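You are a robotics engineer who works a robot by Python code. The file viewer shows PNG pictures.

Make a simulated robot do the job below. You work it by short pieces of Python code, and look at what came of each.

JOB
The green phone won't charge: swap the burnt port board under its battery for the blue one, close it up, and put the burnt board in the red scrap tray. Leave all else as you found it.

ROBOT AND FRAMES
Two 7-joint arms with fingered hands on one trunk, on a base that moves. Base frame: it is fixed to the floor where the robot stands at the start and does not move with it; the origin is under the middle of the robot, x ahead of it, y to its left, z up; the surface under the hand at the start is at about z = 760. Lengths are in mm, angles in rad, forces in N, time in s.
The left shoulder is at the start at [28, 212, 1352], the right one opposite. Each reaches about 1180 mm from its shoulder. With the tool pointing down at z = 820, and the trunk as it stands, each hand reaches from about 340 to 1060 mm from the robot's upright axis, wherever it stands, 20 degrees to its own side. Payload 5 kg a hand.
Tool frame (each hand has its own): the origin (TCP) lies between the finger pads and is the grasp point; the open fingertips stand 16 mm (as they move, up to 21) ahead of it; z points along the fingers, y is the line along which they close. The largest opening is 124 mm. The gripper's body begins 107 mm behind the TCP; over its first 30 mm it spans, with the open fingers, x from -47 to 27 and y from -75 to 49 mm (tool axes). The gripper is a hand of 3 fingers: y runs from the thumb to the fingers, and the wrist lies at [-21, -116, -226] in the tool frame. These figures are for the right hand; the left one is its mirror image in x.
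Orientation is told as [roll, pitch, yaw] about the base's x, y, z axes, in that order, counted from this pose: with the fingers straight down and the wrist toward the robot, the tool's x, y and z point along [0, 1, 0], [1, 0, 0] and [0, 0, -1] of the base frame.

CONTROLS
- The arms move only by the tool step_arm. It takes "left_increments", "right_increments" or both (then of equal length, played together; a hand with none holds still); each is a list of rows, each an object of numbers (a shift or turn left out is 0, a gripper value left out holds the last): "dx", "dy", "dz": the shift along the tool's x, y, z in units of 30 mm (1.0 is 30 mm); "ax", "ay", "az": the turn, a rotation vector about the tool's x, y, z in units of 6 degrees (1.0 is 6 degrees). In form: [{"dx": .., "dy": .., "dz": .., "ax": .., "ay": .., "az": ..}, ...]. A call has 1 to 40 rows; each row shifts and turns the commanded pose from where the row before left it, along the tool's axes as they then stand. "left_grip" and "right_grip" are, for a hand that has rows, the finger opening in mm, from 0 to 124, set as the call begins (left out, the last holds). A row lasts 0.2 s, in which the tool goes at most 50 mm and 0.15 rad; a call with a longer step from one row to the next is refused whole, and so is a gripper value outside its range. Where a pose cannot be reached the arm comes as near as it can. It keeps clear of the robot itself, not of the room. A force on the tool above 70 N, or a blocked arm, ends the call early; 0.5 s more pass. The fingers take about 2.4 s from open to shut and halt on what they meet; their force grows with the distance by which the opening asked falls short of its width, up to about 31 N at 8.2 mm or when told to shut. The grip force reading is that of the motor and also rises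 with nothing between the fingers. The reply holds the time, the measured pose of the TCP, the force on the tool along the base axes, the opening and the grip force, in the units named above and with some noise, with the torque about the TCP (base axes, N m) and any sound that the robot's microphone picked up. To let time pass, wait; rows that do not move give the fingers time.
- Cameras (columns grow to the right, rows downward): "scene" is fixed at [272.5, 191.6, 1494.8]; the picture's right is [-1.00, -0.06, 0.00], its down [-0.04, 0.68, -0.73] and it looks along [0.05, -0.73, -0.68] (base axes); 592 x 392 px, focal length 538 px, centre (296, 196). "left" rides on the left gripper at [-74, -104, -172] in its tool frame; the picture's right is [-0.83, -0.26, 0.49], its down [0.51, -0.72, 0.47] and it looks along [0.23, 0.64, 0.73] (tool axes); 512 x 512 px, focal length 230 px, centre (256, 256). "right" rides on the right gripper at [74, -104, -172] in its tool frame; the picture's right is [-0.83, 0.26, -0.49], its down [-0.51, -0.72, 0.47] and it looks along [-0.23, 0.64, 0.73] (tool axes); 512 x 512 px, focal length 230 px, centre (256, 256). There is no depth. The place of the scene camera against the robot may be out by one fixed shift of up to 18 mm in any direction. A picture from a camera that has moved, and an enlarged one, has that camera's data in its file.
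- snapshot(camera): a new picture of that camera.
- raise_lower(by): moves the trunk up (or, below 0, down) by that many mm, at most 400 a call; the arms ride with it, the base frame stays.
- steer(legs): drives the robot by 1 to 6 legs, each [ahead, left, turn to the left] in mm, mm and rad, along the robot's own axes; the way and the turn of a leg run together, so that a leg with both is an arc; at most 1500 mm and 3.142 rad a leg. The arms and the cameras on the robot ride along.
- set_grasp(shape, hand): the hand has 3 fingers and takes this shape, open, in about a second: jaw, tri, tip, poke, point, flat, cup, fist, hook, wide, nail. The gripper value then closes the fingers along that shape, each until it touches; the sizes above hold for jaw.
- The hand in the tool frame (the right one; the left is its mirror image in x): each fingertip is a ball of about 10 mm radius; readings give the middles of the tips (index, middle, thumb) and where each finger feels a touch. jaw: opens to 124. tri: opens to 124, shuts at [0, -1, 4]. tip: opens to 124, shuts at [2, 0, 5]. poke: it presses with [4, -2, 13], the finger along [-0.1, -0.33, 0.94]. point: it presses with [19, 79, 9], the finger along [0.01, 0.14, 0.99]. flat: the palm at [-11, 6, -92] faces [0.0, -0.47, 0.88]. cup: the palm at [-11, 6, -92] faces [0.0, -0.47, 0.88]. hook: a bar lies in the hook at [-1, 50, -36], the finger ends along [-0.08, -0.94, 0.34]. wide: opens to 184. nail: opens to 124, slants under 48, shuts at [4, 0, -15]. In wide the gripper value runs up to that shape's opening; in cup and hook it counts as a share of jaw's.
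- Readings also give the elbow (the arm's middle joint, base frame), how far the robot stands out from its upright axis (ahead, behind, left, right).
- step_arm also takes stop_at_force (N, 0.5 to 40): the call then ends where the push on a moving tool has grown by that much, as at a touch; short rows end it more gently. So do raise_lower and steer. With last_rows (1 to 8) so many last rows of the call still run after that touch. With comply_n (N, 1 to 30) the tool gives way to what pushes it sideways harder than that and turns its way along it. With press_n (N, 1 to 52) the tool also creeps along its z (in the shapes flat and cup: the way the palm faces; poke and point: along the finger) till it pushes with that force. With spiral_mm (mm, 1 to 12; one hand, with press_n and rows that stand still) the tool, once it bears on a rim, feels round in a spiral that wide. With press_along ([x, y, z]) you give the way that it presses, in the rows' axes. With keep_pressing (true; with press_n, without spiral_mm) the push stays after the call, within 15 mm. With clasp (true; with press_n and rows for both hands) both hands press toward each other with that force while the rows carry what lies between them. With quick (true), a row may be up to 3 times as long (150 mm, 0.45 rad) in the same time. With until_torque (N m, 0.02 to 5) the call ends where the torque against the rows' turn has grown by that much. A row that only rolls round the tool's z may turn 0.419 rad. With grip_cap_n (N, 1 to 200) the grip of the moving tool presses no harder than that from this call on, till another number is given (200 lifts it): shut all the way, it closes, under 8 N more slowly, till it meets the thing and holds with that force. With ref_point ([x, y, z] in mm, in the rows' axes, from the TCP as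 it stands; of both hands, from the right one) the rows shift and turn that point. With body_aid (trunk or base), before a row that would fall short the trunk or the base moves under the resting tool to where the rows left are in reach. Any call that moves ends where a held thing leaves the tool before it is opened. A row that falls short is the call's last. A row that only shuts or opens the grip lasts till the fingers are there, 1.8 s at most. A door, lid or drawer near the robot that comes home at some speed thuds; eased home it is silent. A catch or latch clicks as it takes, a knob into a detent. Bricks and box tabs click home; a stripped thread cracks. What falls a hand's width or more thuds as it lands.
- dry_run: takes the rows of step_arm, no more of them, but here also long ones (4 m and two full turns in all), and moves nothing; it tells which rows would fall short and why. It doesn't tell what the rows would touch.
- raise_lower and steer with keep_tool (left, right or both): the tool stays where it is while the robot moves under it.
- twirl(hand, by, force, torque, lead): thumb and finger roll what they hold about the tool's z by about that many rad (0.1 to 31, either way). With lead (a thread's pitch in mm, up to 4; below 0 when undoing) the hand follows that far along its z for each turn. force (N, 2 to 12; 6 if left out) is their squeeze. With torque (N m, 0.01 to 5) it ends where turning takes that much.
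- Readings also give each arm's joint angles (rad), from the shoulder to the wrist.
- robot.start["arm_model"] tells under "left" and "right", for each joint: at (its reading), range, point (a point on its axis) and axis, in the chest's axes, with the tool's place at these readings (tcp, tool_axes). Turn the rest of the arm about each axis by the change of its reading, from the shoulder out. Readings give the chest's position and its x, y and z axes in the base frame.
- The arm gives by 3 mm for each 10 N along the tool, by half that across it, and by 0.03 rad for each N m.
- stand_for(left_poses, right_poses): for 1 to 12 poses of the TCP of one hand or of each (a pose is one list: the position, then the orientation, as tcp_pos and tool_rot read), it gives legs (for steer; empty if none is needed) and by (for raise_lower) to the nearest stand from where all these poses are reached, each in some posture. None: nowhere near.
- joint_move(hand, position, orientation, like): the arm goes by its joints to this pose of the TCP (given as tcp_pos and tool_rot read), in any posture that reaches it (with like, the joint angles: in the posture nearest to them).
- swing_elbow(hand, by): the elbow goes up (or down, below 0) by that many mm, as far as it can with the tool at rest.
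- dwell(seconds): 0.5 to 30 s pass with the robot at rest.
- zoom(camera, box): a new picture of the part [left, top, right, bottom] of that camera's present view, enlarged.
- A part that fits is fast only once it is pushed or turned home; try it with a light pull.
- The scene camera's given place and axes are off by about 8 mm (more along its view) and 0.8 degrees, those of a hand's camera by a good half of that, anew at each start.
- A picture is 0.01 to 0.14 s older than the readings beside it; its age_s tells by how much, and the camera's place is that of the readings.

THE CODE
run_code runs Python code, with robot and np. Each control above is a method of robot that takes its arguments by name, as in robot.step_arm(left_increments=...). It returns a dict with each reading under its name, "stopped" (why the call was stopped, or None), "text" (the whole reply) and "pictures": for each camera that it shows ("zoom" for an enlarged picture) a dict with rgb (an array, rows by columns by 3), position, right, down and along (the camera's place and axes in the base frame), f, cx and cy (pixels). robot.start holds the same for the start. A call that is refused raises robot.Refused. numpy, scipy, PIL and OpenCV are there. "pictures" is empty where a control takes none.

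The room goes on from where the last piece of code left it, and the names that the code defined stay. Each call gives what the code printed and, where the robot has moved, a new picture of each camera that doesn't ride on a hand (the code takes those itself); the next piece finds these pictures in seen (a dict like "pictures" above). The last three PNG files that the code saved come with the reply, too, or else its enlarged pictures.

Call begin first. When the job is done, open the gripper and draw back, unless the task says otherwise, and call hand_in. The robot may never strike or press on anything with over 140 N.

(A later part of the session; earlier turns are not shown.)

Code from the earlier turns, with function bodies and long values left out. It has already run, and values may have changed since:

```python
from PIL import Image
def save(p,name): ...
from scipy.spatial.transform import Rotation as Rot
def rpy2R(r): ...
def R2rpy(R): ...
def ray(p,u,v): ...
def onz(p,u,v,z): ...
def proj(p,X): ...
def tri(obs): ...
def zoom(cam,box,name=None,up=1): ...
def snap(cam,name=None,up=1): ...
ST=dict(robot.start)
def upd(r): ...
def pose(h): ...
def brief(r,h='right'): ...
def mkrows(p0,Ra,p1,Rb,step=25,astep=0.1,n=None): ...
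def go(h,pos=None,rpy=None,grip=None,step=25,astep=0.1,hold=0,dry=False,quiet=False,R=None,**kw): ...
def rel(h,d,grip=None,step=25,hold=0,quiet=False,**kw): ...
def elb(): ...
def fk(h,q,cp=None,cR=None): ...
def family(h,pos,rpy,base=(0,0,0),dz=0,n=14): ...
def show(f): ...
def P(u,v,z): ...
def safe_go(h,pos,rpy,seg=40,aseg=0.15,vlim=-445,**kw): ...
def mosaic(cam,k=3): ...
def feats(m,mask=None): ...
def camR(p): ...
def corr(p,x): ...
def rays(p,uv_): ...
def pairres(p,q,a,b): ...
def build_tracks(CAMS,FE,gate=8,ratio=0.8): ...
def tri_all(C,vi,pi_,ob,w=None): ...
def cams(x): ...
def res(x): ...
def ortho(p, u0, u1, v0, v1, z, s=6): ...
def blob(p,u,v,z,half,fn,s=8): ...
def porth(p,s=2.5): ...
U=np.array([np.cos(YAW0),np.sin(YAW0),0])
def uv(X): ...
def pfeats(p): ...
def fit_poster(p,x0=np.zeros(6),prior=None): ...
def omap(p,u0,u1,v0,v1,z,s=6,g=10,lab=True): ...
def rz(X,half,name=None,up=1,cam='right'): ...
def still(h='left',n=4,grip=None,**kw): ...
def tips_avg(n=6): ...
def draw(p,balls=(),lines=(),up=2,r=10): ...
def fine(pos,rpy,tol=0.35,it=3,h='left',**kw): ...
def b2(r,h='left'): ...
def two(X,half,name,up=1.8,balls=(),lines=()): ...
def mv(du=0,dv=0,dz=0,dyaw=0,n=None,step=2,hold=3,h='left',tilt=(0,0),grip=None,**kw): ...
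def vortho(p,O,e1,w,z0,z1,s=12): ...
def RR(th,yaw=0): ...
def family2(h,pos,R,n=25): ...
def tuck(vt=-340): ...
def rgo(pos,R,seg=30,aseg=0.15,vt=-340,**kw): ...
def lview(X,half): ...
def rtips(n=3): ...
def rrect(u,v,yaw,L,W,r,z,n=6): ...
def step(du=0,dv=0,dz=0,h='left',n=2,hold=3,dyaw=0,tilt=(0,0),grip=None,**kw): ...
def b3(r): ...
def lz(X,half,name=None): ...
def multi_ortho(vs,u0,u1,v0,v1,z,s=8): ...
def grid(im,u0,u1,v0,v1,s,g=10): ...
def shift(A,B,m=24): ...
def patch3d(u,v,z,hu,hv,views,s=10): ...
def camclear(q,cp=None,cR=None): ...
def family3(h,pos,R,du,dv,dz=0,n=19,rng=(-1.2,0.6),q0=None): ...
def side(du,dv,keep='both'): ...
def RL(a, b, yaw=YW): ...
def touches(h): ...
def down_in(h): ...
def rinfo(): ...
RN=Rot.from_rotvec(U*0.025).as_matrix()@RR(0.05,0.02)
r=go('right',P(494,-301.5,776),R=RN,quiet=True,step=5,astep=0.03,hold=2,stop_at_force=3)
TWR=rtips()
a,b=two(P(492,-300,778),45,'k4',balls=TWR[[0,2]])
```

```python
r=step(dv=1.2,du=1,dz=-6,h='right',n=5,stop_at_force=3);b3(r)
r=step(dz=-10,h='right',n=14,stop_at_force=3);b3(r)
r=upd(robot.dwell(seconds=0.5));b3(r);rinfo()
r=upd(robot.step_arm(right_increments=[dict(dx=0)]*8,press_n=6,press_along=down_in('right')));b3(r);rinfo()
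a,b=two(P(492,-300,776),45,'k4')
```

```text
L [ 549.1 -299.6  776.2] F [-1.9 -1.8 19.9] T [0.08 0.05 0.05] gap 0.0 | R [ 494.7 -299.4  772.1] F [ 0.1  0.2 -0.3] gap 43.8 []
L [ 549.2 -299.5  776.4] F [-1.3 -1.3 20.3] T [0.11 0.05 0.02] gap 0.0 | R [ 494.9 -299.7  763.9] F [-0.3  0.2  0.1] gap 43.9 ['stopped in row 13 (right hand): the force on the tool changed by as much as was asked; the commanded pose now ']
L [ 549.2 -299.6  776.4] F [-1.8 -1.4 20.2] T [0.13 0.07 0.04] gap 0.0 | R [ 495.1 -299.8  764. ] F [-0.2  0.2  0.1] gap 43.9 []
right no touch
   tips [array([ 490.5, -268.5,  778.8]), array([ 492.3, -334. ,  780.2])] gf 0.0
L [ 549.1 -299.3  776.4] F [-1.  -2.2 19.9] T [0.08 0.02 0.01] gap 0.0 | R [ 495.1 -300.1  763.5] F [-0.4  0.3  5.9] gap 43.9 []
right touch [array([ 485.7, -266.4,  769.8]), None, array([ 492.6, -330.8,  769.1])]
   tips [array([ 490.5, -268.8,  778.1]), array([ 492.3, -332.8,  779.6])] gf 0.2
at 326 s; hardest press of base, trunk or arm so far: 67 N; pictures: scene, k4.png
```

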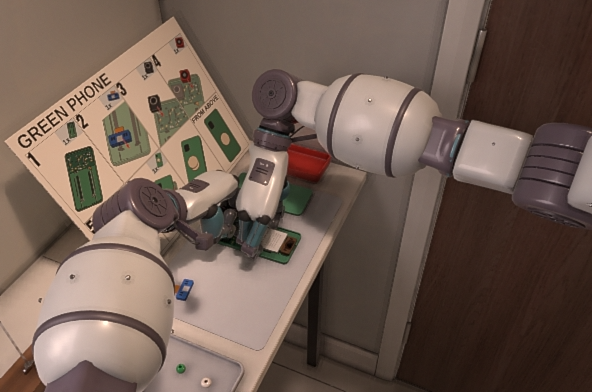

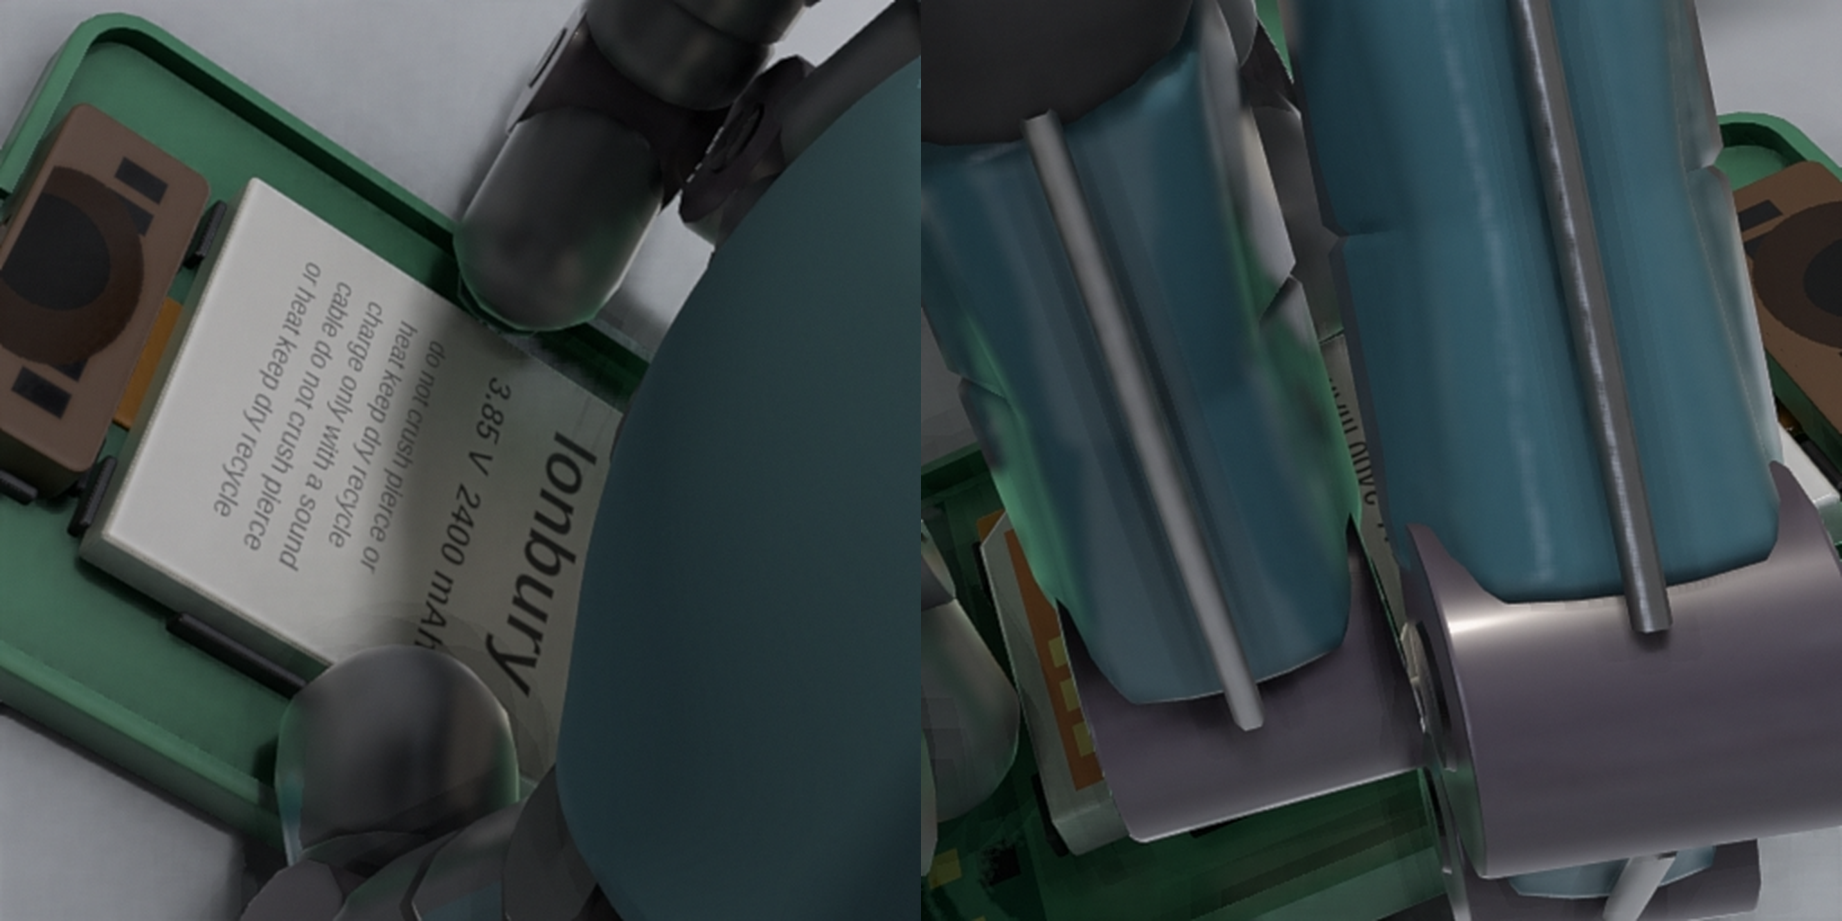

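```python
for cap in(5,14,200):
    r=upd(robot.step_arm(right_increments=[dict(dx=0)]*6,right_grip=0,grip_cap_n=cap,press_n=6,press_along=down_in('right')));b3(r);rinfo()
    if r['right_finger_gap']<22: break
r=upd(robot.dwell(seconds=1));b3(r);rinfo()
a,b=two(P(492,-300,776),45,'k4')
```

```text
L [ 549.1 -299.7  776.3] F [-1.1 -2.7 19.5] T [ 0.09 -0.    0.03] gap 0.0 | R [ 495.2 -300.2  763.5] F [-0.9  0.4  5.6] gap 40.2 []
right touch [array([ 492.2, -276.5,  770. ]), None, array([ 493. , -324.6,  769.1])]
   tips [array([ 489.5, -270.7,  777.5]), array([ 492.7, -332.2,  780.5])] gf 4.9
L [ 550.6 -299.6  777.5] F [-1.2 -1.8 20. ] T [0.08 0.02 0.03] gap 0.0 | R [ 497.  -300.6  764.2] F [-0.6 -0.2  5.8] gap 40.2 []
right touch [array([ 493.4, -277. ,  771.5]), None, array([ 493.8, -324.5,  770.1])]
   tips [array([ 491.9, -271.7,  780. ]), array([ 494.5, -332.6,  781.2])] gf 4.5
L [ 550.6 -300.   777.4] F [-1.2 -1.2 19.6] T [0.09 0.02 0.03] gap 0.0 | R [ 496.9 -300.5  764.3] F [-0.3  0.2  5.9] gap 39.9 []
right touch [array([ 494.5, -276.5,  770.6]), None, array([ 494.9, -325.4,  770.9])]
   tips [array([ 491.5, -270.6,  778.7]), array([ 494.3, -332.6,  781.3])] gf 4.9
L [ 547.9 -300.4  776.4] F [-1.2 -1.6 19.5] T [0.09 0.02 0.01] gap 0.0 | R [ 496.9 -300.5  764.3] F [0.3 0.3 5.2] gap 39.9 []
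right touch [array([ 493.9, -276.8,  771.1]), None, array([ 495.3, -324.3,  770.9])]
   tips [array([ 491.5, -270.7,  778.8]), array([ 494.3, -332.6,  781.2])] gf 4.9
at 332 s; hardest press of base, trunk or arm so far: 67 N; pictures: scene, k4.png
```

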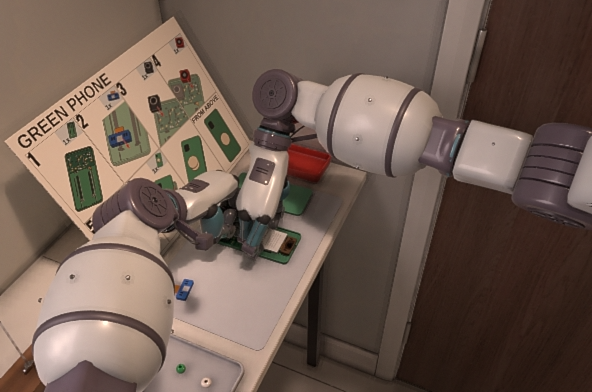

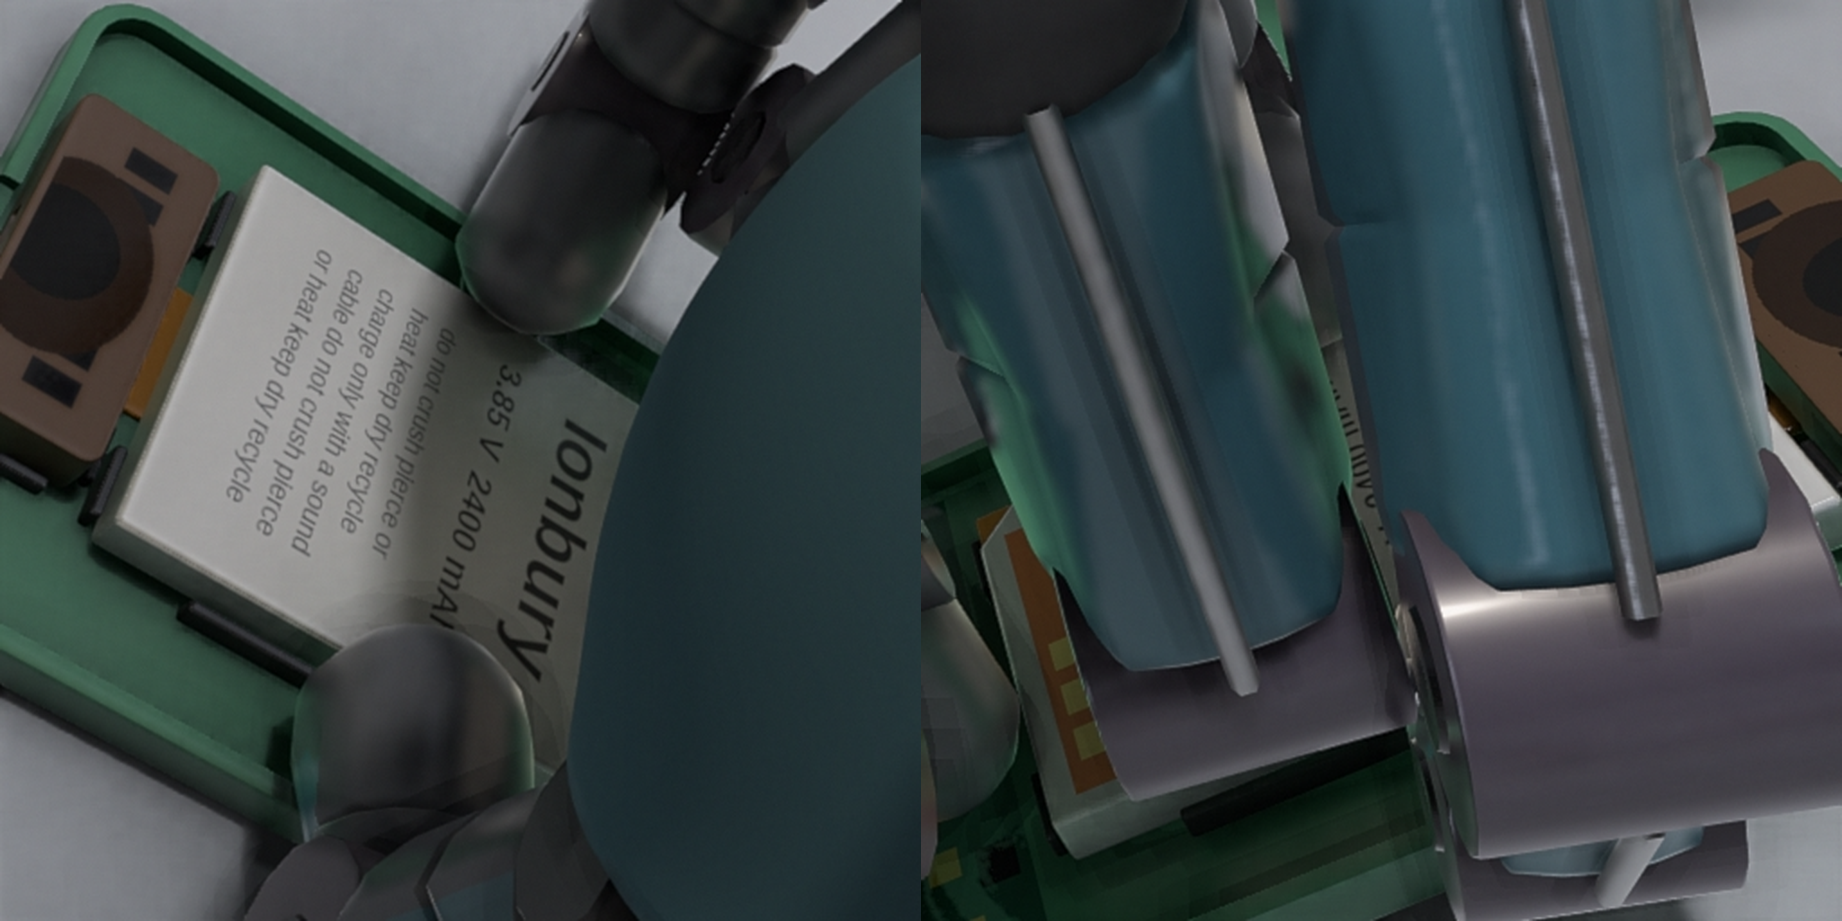

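```python
r=still('right',n=6,grip=0,grip_cap_n=15);b3(r);rinfo()
if r['right_grasp_force']<10:
    r=still('right',n=6,grip=28,grip_cap_n=15);b3(r);rinfo()
print(r['text'])
```

```text
L [ 547.9 -300.4  776.4] F [-1.2 -1.6 19.8] T [ 0.1   0.01 -0.01] gap 0.0 | R [ 496.9 -300.5  764.3] F [0.3 0.6 5.1] gap 39.9 []
right touch [array([ 494.3, -276.1,  771. ]), None, array([ 495. , -324.6,  770.3])]
   tips [array([ 491.5, -270.7,  778.8]), array([ 494.3, -332.6,  781.2])] gf 4.9
L [ 548.  -300.6  776.4] F [-1.8 -2.  19.6] T [ 0.1   0.04 -0.01] gap 0.0 | R [ 496.3 -299.5  765.5] F [-0.5 -0.1  1.3] gap 37.7 []
right touch [array([ 495.4, -276.7,  772. ]), None, array([ 497.1, -322.4,  771.9])]
   tips [array([ 491. , -270.4,  780.4]), array([ 493.7, -331.7,  780.7])] gf 15.1
time: 335.1
left_tcp_pos: [415.0, -467.4, 776.4]
left_tool_rot: [-0.16, -0.306, -1.868]
left_ft_force: [-2.8, -1.7, 19.0]
left_mean force: [-2.39, -1.26, 19.58]
left_still pressing with: 20
left_ft_torque: [0.11, 0.0, -0.01]
left_finger_gap: 0.0
left_grasp_force: 0.0
left_shape: poke
left_fingertips: [[-7.5, -9.7, -0.5], [13.2, -3.6, -57.4], [-8.0, -3.4, -50.6]]
left_touch: [[0.8, -10.1, 9.2], -, -]
left_joint angles: [0.925, 0.075, -0.911, 1.105, 1.26, -0.787, -0.698]
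left_elbow: [449.3, 117.8, 995.4]
right_tcp_pos: [366.7, -448.9, 765.5]
right_tool_rot: [-0.054, -0.024, 1.247]
right_ft_force: [-0.3, 0.8, 4.7]
right_mean force: [-0.46, 0.06, 1.31]
right_ft_torque: [0.11, -0.02, 0.0]
right_finger_gap: 37.7
right_grasp_force: 15.1
right_shape: nail
right_fingertips: [[4.0, 29.5, -14.4], [-13.2, -2.7, -69.8], [2.3, -31.8, -16.1]]
right_touch: [[0.1, 22.9, -6.0], -, [-0.7, -22.8, -6.9]]
right_joint angles: [0.817, 0.581, -0.572, 1.232, 1.426, -1.593, -1.726]
right_elbow: [-45.4, -352.5, 1025.5]
right joints allow a turn about the tool's z of: [3.665, -1.745]
trunk travel left (down, up): [-535.0, 29.0]
robot x, y, heading: [39.6, 180.0, -0.705]
stands out: [762.0, 260.0, 315.0, 550.0]
chest position: [44.6, 174.6, 1356.5]
chest axes: [[0.74, -0.632, -0.2301], [0.6493, 0.7605, -0.0004], [0.1752, -0.1491, 0.9732]]
hardest press of base, trunk or arm so far: 67 N
at 335 s; hardest press of base, trunk or arm so far: 67 N; pictures: scene
```

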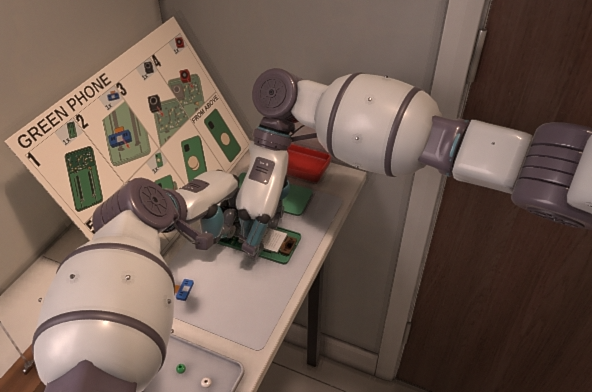

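```python
r=upd(robot.dwell(seconds=1));b3(r);rinfo();touches('left');print(r['left_fingertips'])
p,R=pose('left');print(uv(p+R@np.array(r['left_fingertips'][0])))
b=lz(P(538,-292,772),28);a=rz(P(493,-285,774),25)
c=zoom('scene',[212,200,272,250])
Image.fromarray(np.hstack([draw(b,up=1.5),draw(a,up=1.5)])).save('k4.png');Image.fromarray(draw(c,up=2)).save('z1.png')
```

```text
L [ 547.9 -300.7  776.4] F [-1.2 -2.2 19.8] T [0.09 0.   0.  ] gap 0.0 | R [ 496.4 -299.4  765.4] F [0.3 0.3 4. ] gap 37.8 []
right touch [array([ 496.7, -276.1,  772.3]), None, array([ 498.2, -323.2,  770.7])]
   tips [array([ 491.1, -270.4,  780.4]), array([ 492.7, -330.5,  780.1])] gf 15.2
left touch [array([ 546.8, -294.5,  764.3]), None, None]
[[-7.5, -9.7, -0.5], [13.2, -3.6, -57.4], [-8.0, -3.4, -50.6]]
[ 540.1 -291.3  775.1]
at 336 s; hardest press of base, trunk or arm so far: 67 N; pictures: scene, k4.png, z1.png
```

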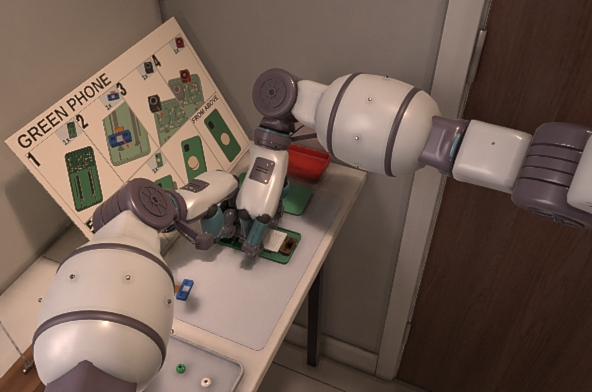

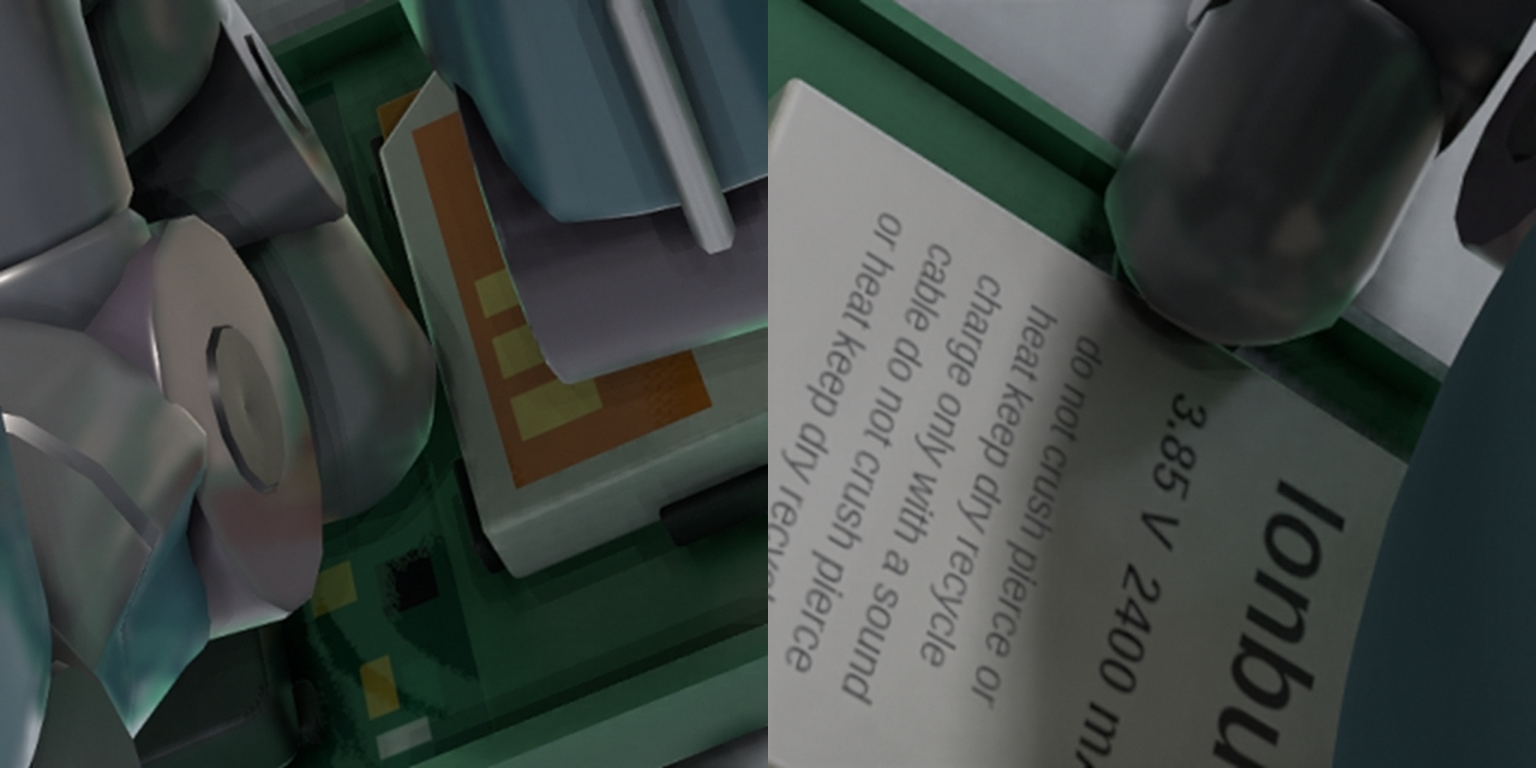

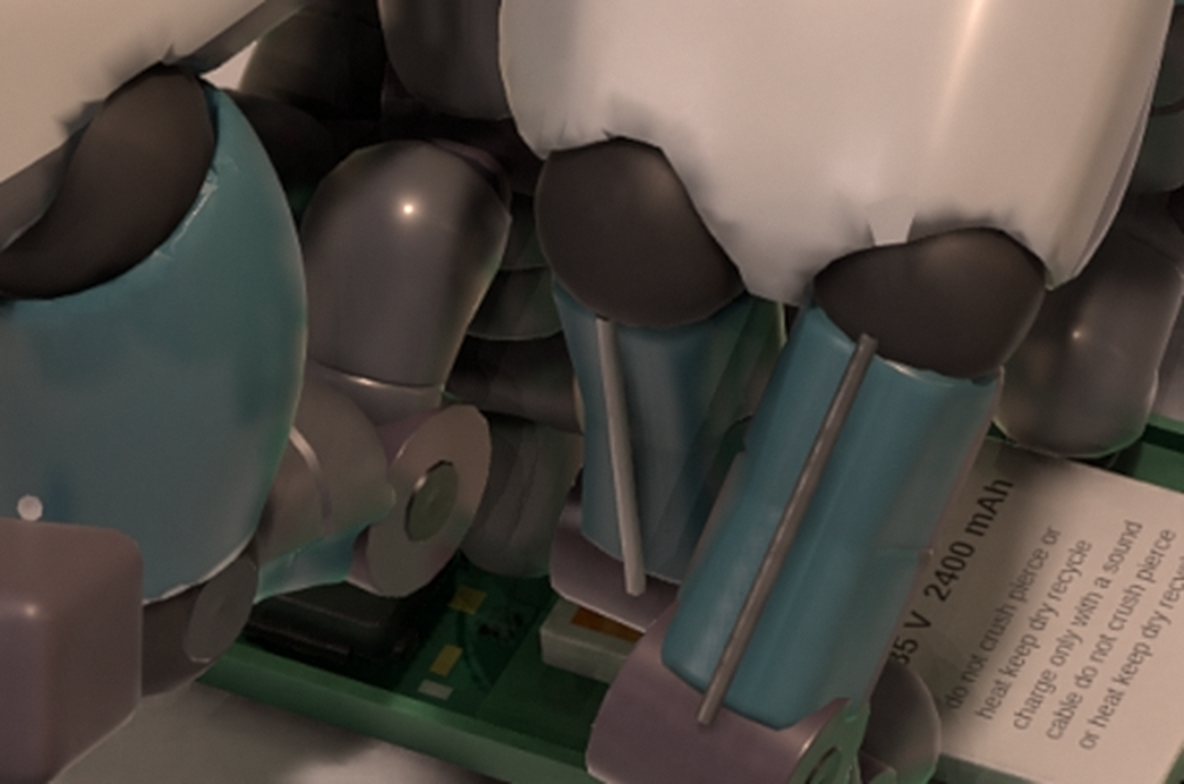

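```python
r=still('right',n=6,grip=22,grip_cap_n=26);b3(r);rinfo()
Fp=5;g0=ST['right_finger_gap']
for i in range(12):
    r=step(dz=1.0,h='right');b3(r);rinfo();F=np.array(r['right_mean force'])[2]
    if 'heard' in r['text'] or F<-13 or (Fp<-2.5 and F>Fp+2) or r['right_finger_gap']<g0-4 or r['stopped']: break
    Fp=F
a,b=two(P(492,-300,776),45,'k4')
```

```text
L [ 547.8 -300.2  776.4] F [-1.4 -1.2 20.1] T [0.1  0.02 0.01] gap 0.0 | R [ 496.5 -299.5  765.4] F [0.7 0.  3.4] gap 38.2 []
right touch [array([ 496.3, -277.2,  771.6]), None, array([ 498.9, -322.7,  771. ])]
   tips [array([ 491.2, -270.5,  780.4]), array([ 492.8, -330.6,  780.1])] gf 26.5
L [ 547.8 -300.1  776.5] F [-1.5 -1.9 20.1] T [0.14 0.03 0.01] gap 0.0 | R [ 496.5 -299.5  765.3] F [ 0.3 -0.4  7.4] gap 38.2 []
right touch [array([ 496.1, -277.1,  771.3]), None, array([ 498.5, -322.5,  770.8])]
   tips [array([ 491.2, -270.5,  780.3]), array([ 492.8, -330.6,  780. ])] gf 25.8
L [ 547.9 -300.   776.5] F [-1.9 -1.4 19.7] T [0.13 0.03 0.04] gap 0.0 | R [ 496.5 -299.5  765.4] F [1.1 0.3 3.3] gap 38.1 []
right touch [array([ 496.2, -276.5,  772.3]), None, array([ 498.6, -322.8,  770.8])]
   tips [array([ 491.2, -270.5,  780.4]), array([ 492.8, -330.6,  780.1])] gf 25.9
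L [ 548.2 -300.3  776.5] F [-1.2 -1.5 19.9] T [0.12 0.08 0.02] gap 0.0 | R [ 496.4 -299.6  765.6] F [1.9 0.1 2. ] gap 37.4 []
right touch [array([ 496.2, -276.6,  772.6]), None, array([ 498.5, -322.8,  771.3])]
   tips [array([ 491.2, -270.6,  780.5]), array([ 492.7, -330.7,  780.4])] gf 26.1
L [ 547.9 -300.7  776.4] F [-1.9 -2.1 20. ] T [0.08 0.04 0.02] gap 0.0 | R [ 496.4 -299.7  765.6] F [2.5 0.4 2.2] gap 37.4 []
right touch [array([ 496.3, -276.3,  772.4]), None, array([ 498.6, -322.7,  770.3])]
   tips [array([ 491. , -270.7,  780.5]), array([ 493.2, -330. ,  780.8])] gf 26.2
L [ 548.  -300.9  776.3] F [-1.8 -2.2 20.6] T [0.09 0.03 0.04] gap 0.0 | R [ 496.3 -299.9  766. ] F [ 2.7 -0.   0.3] gap 37.6 []
right touch [array([ 496.7, -277. ,  772.7]), None, array([ 499.1, -322.9,  771.8])]
   tips [array([ 491. , -270.9,  780.9]), array([ 493.1, -330.2,  781.2])] gf 26.3
L [ 548.  -300.7  776.4] F [-1.4 -2.  20.2] T [ 0.11  0.06 -0.01] gap 0.0 | R [ 496.8 -299.7  765.7] F [ 0.4  0.3 -0.6] gap 37.6 []
right touch [array([ 496.9, -277.2,  772.3]), None, array([ 498.7, -322.5,  770.9])]
   tips [array([ 491.5, -270.7,  780.6]), array([ 493.5, -330. ,  781. ])] gf 26.3
L [ 547.9 -300.8  776.4] F [-2.1 -1.7 20.8] T [0.13 0.06 0.  ] gap 0.0 | R [ 496.4 -299.3  766.1] F [ 2.2 -0.8 -0.1] gap 37.6 []
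right touch [array([ 496.7, -276.9,  772.3]), None, array([ 498.2, -322.3,  771.5])]
   tips [array([ 491.1, -270.3,  781. ]), array([ 493.1, -329.6,  781.4])] gf 26.3
L [ 547.9 -300.8  776.4] F [-1.8 -1.8 20.7] T [0.12 0.03 0.05] gap 0.0 | R [ 496.  -300.5  766.6] F [2.1 0.5 0.1] gap 37.6 []
right touch [array([ 495.9, -278.2,  772.7]), None, array([ 497.9, -323.5,  772.6])]
   tips [array([ 490.7, -271.5,  781.5]), array([ 492.7, -330.8,  781.8])] gf 25.9
L [ 548.1 -300.7  776.2] F [-2.6 -1.4 20.8] T [0.23 0.07 0.04] gap 0.0 | R [ 495.5 -300.8  768.9] F [ 2.3 -0.2 -0.4] gap 37.1 []
right touch [array([ 496.6, -276. ,  775. ]), None, array([ 497.5, -322.9,  774.5])]
   tips [array([ 490.1, -271.8,  783.8]), array([ 492.3, -331.1,  784.1])] gf 26.0
L [ 549.3 -301.8  778.4] F [-2.4 -0.3 20.7] T [0.12 0.02 0.03] gap 0.0 | R [ 496.1 -300.2  769.6] F [ 2.7 -0.3 -0.3] gap 37.1 []
right touch [array([ 497.5, -276.3,  775. ]), None, array([ 498.8, -323. ,  776.1])]
   tips [array([ 490. , -269.6,  784.4]), array([ 492.9, -330.4,  784.9])] gf 26.0
L [ 549.3 -301.7  778.3] F [-1.5  0.4 20. ] T [0.1  0.02 0.05] gap 0.0 | R [ 494.9 -300.1  771.5] F [2.  0.  0.1] gap 37.2 []
right touch [array([ 495.6, -276.3,  777.1]), None, array([ 496.8, -321.7,  777.8])]
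   tips [array([ 489.4, -271.6,  786. ]), array([ 490.7, -329.3,  787. ])] gf 26.0
L [ 549.3 -301.3  778.5] F [-2.1  0.  20.5] T [0.15 0.06 0.  ] gap 0.0 | R [ 494.4 -300.6  773.5] F [2.5 0.2 0.6] gap 36.7 []
right touch [array([ 494.8, -275.8,  778.9]), None, array([ 495.5, -321.4,  778.8])]
   tips [array([ 488.9, -272.1,  788. ]), array([ 490.7, -330.3,  789.4])] gf 26.0
at 352 s; hardest press of base, trunk or arm so far: 67 N; pictures: scene, k4.png
```

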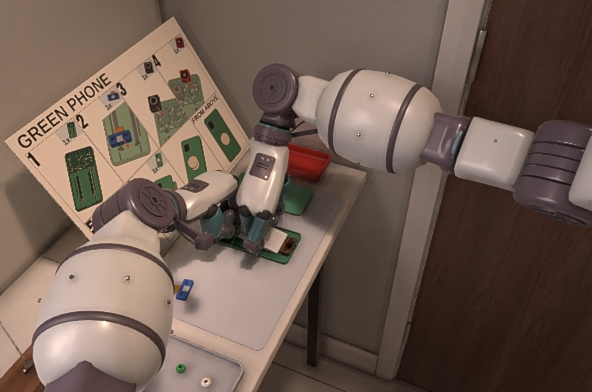

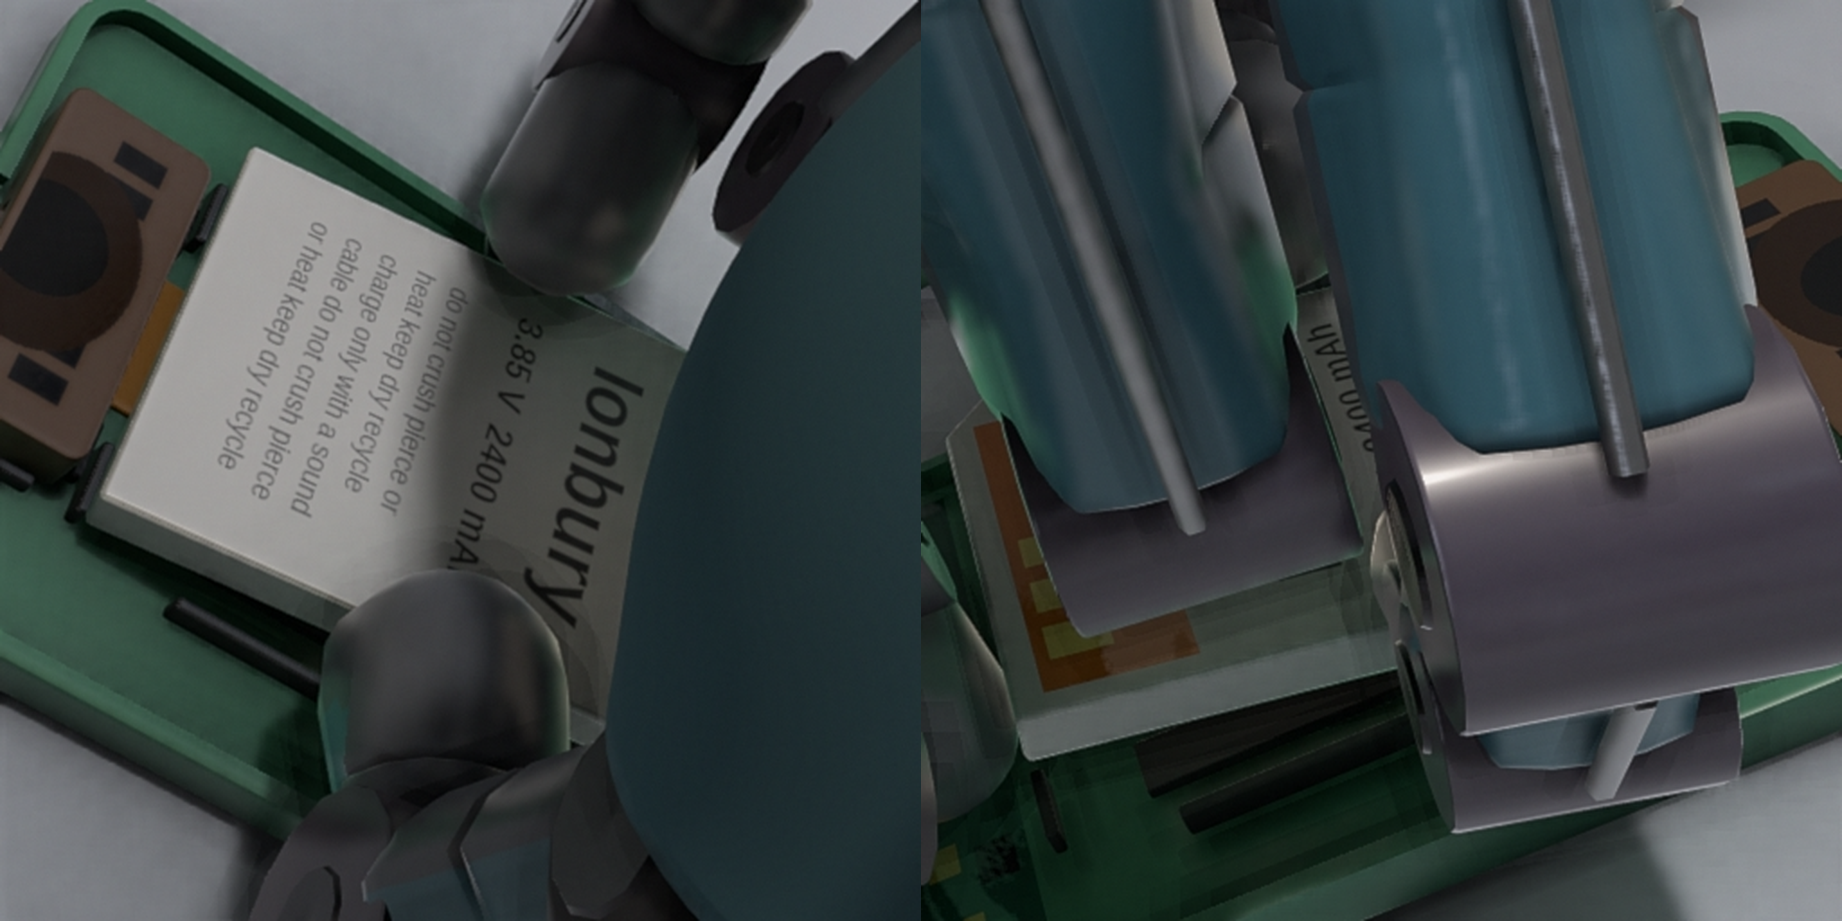

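```python
r=step(du=1.2,dz=-2,h='right');b3(r);rinfo()
for i in range(4):
    r=step(du=0.3,dz=-1.5,h='right');b3(r);rinfo()
    if r['right_mean force'][2]>1.5: break
a,b=two(P(492,-300,776),45,'k4')
```

```text
L [ 549.4 -301.5  778.3] F [-1.2 -0.2 20. ] T [0.07 0.   0.01] gap 0.0 | R [ 496.  -301.   771.8] F [-0.6  0.2  1.2] gap 36.6 []
right touch [array([ 495.1, -276.1,  777.5]), None, array([ 496.1, -321.7,  777.3])]
   tips [array([ 490.5, -272.5,  786.3]), array([ 490.9, -330.2,  788.5])] gf 26.2
L [ 549.3 -301.4  778.3] F [-1.4  0.2 20.3] T [0.1  0.01 0.03] gap 0.0 | R [ 494.7 -299.9  769.4] F [0.2 0.2 1.6] gap 36.1 []
right touch [array([ 492.2, -275.9,  775. ]), None, array([ 494.5, -322.4,  774. ])]
   tips [array([ 489.3, -271.5,  783.9]), array([ 490.2, -330. ,  784.5])] gf 25.6
at 355 s; hardest press of base, trunk or arm so far: 67 N; pictures: scene, k4.png
```

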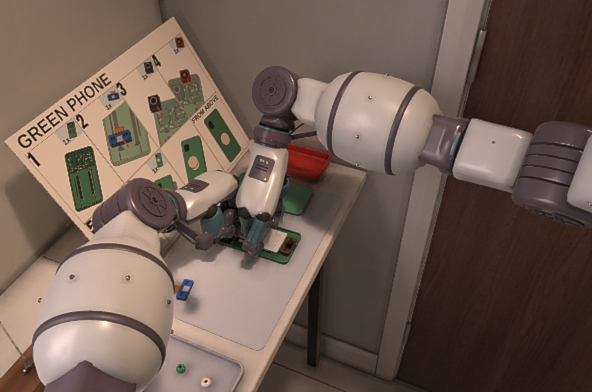

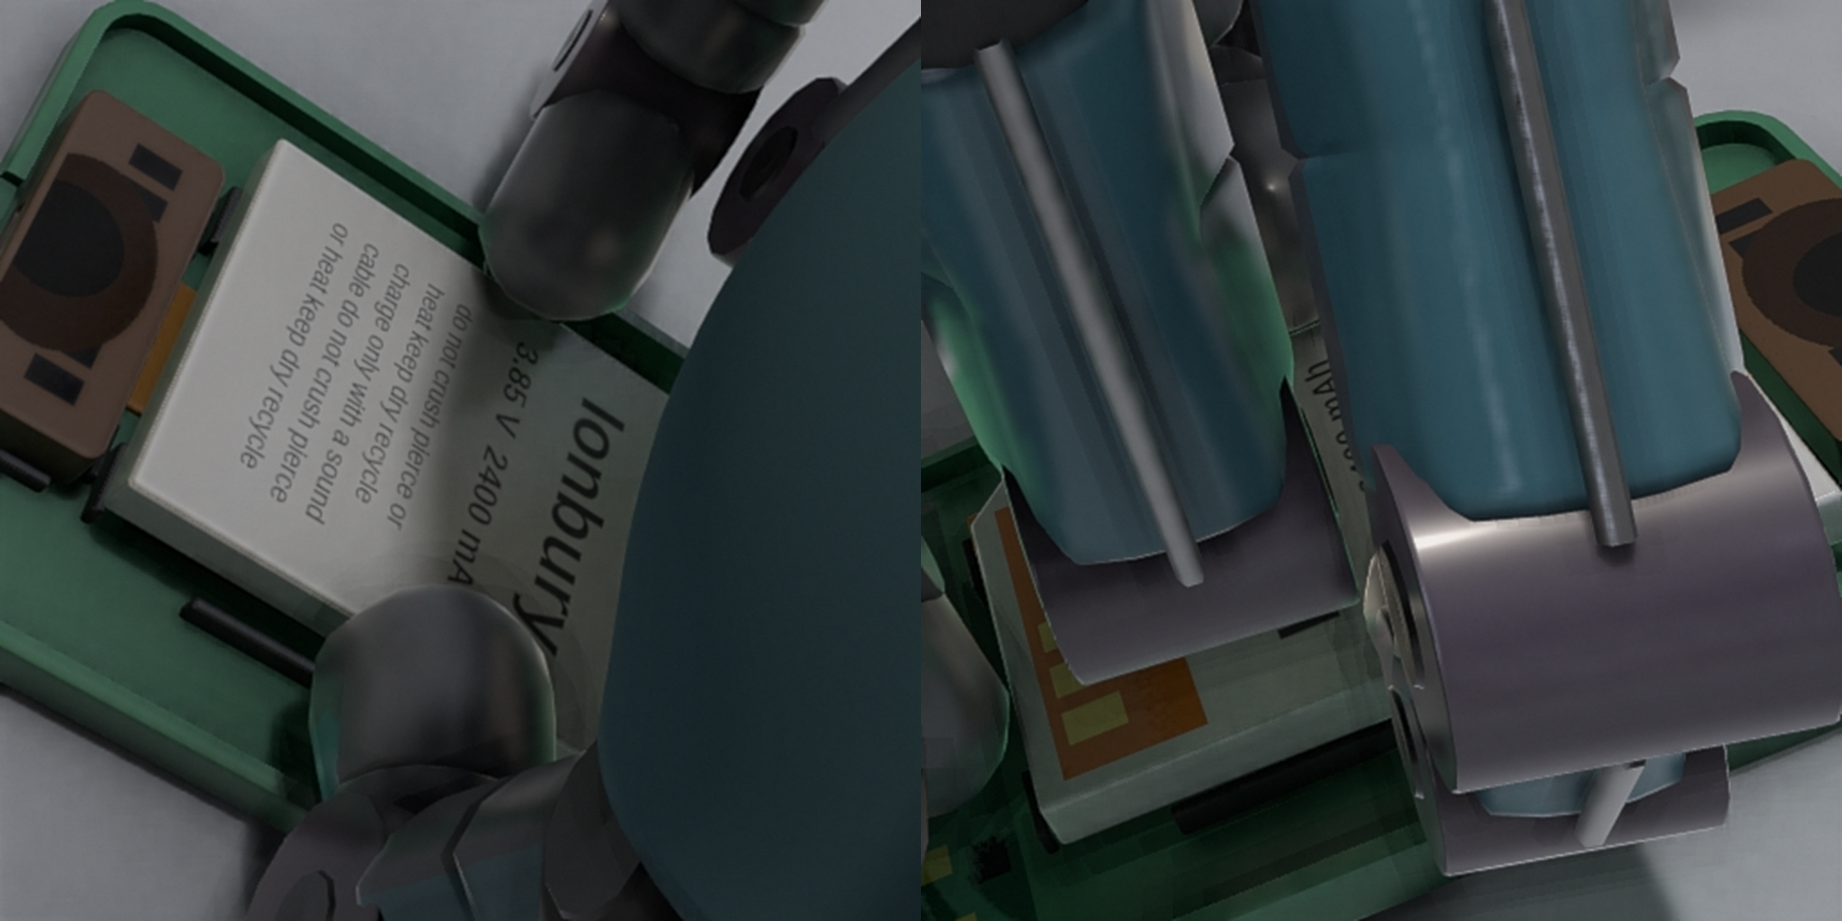

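```python
r=step(dz=6,h='right',n=4);b3(r);rinfo()
r=step(du=-5,dz=12,h='right',n=6,stop_at_force=3);b3(r);rinfo()
a,b=two(P(492,-300,785),50,'k4')
```

```text
L [ 548.5 -300.   777.3] F [-0.5  0.2 20.8] T [ 0.14  0.06 -0.01] gap 0.0 | R [ 494.9 -299.8  769. ] F [0.4 0.  1. ] gap 19.0 ['stopped in row 2 (right hand): the held thing left the tool; the commanded pose is now the measured one']
right touch [array([ 484.7, -278.8,  775.5]), None, None]
   tips [array([ 487.4, -283.4,  785.1]), array([ 491. , -320.5,  786.1])] gf 24.0
L [ 548.1 -300.4  777.2] F [-0.9 -0.1 20.2] T [ 0.12 -0.01  0.03] gap 0.0 | R [ 495.5 -300.9  769. ] F [-0.9 -2.5  4.4] gap 21.4 ['stopped in row 1 (right hand): the force on the tool changed by as much as was asked; the commanded pose now l']
right touch [array([ 484.9, -286.8,  774.4]), None, None]
   tips [array([ 490. , -281.6,  784.4]), array([ 492.9, -323.3,  784.5])] gf 0.1
at 356 s; hardest press of base, trunk or arm so far: 67 N; pictures: scene, k4.png
```

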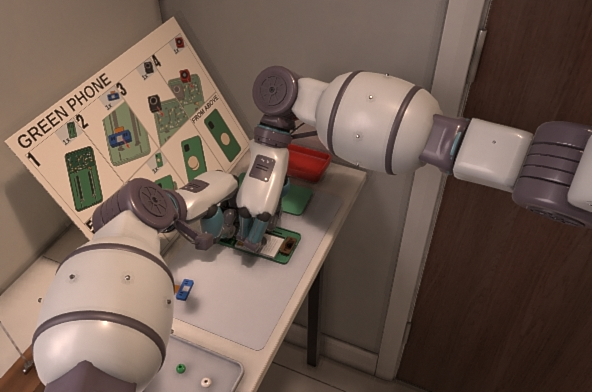

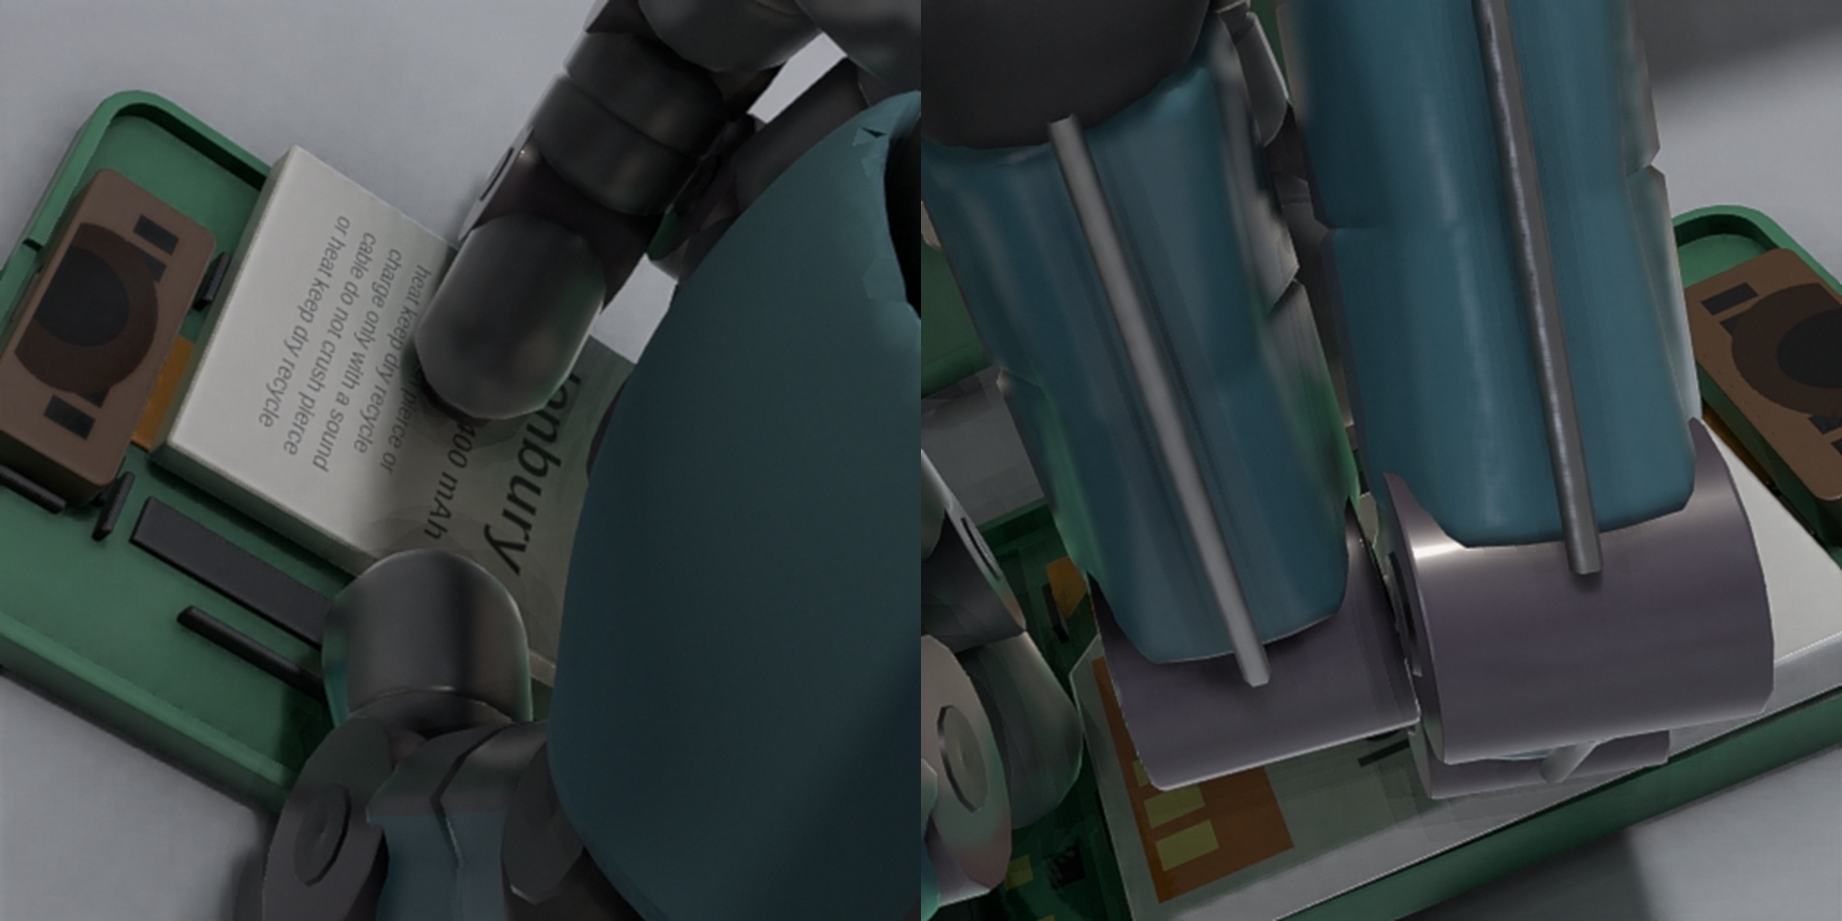

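```python
r=step(dz=6,h='right',n=3);b3(r);rinfo()
r=step(du=-25,dz=30,h='right',n=8);b3(r)
r=step(dz=8,n=4);b3(r)
r=step(du=10,dv=25,dz=30,n=8);b3(r);print(r['left_fingertips'])
a=rz(P(495,-295,772),55);b=lz(P(495,-295,772),55)
Image.fromarray(np.hstack([draw(a,up=1.8),draw(b,up=1.8)])).save('k4.png')
Image.fromarray(np.hstack([omap(x,435,550,-345,-250,775,8) for x in(a,b)])).save('m1.png')
```

```text
L [ 548.1 -300.2  777.3] F [-1.6  0.8 19.8] T [0.14 0.04 0.04] gap 0.0 | R [ 495.3 -299.6  773.5] F [0.3 0.1 0.2] gap 23.0 []
right no touch
   tips [array([ 489.6, -278.9,  787.4]), array([ 491.4, -322.6,  787.6])] gf 0.0
L [ 548.2 -300.5  777.2] F [-1.5 -0.3 19.5] T [ 0.09  0.01 -0.05] gap 0.0 | R [ 471.2 -300.6  802.7] F [-0.3 -0.2  0.2] gap 23.0 []
L [ 548.3 -299.7  777.5] F [-1.4 -0.1  4.8] T [0.05 0.02 0.06] gap 0.0 | R [ 471.9 -301.3  802.6] F [ 0.  -0.3 -0.1] gap 23.0 []
L [ 558.9 -274.8  803.8] F [-0.7 -0.5  0.2] T [-0.01  0.03 -0.02] gap 0.0 | R [ 472.8 -301.8  801.6] F [-0.2  0.1  0.3] gap 23.0 []
[[-5.1, 0.4, 3.8], [13.2, -3.6, -57.4], [-8.3, -3.4, -50.4]]
at 364 s; hardest press of base, trunk or arm so far: 67 N; pictures: scene, k4.png, m1.png
```

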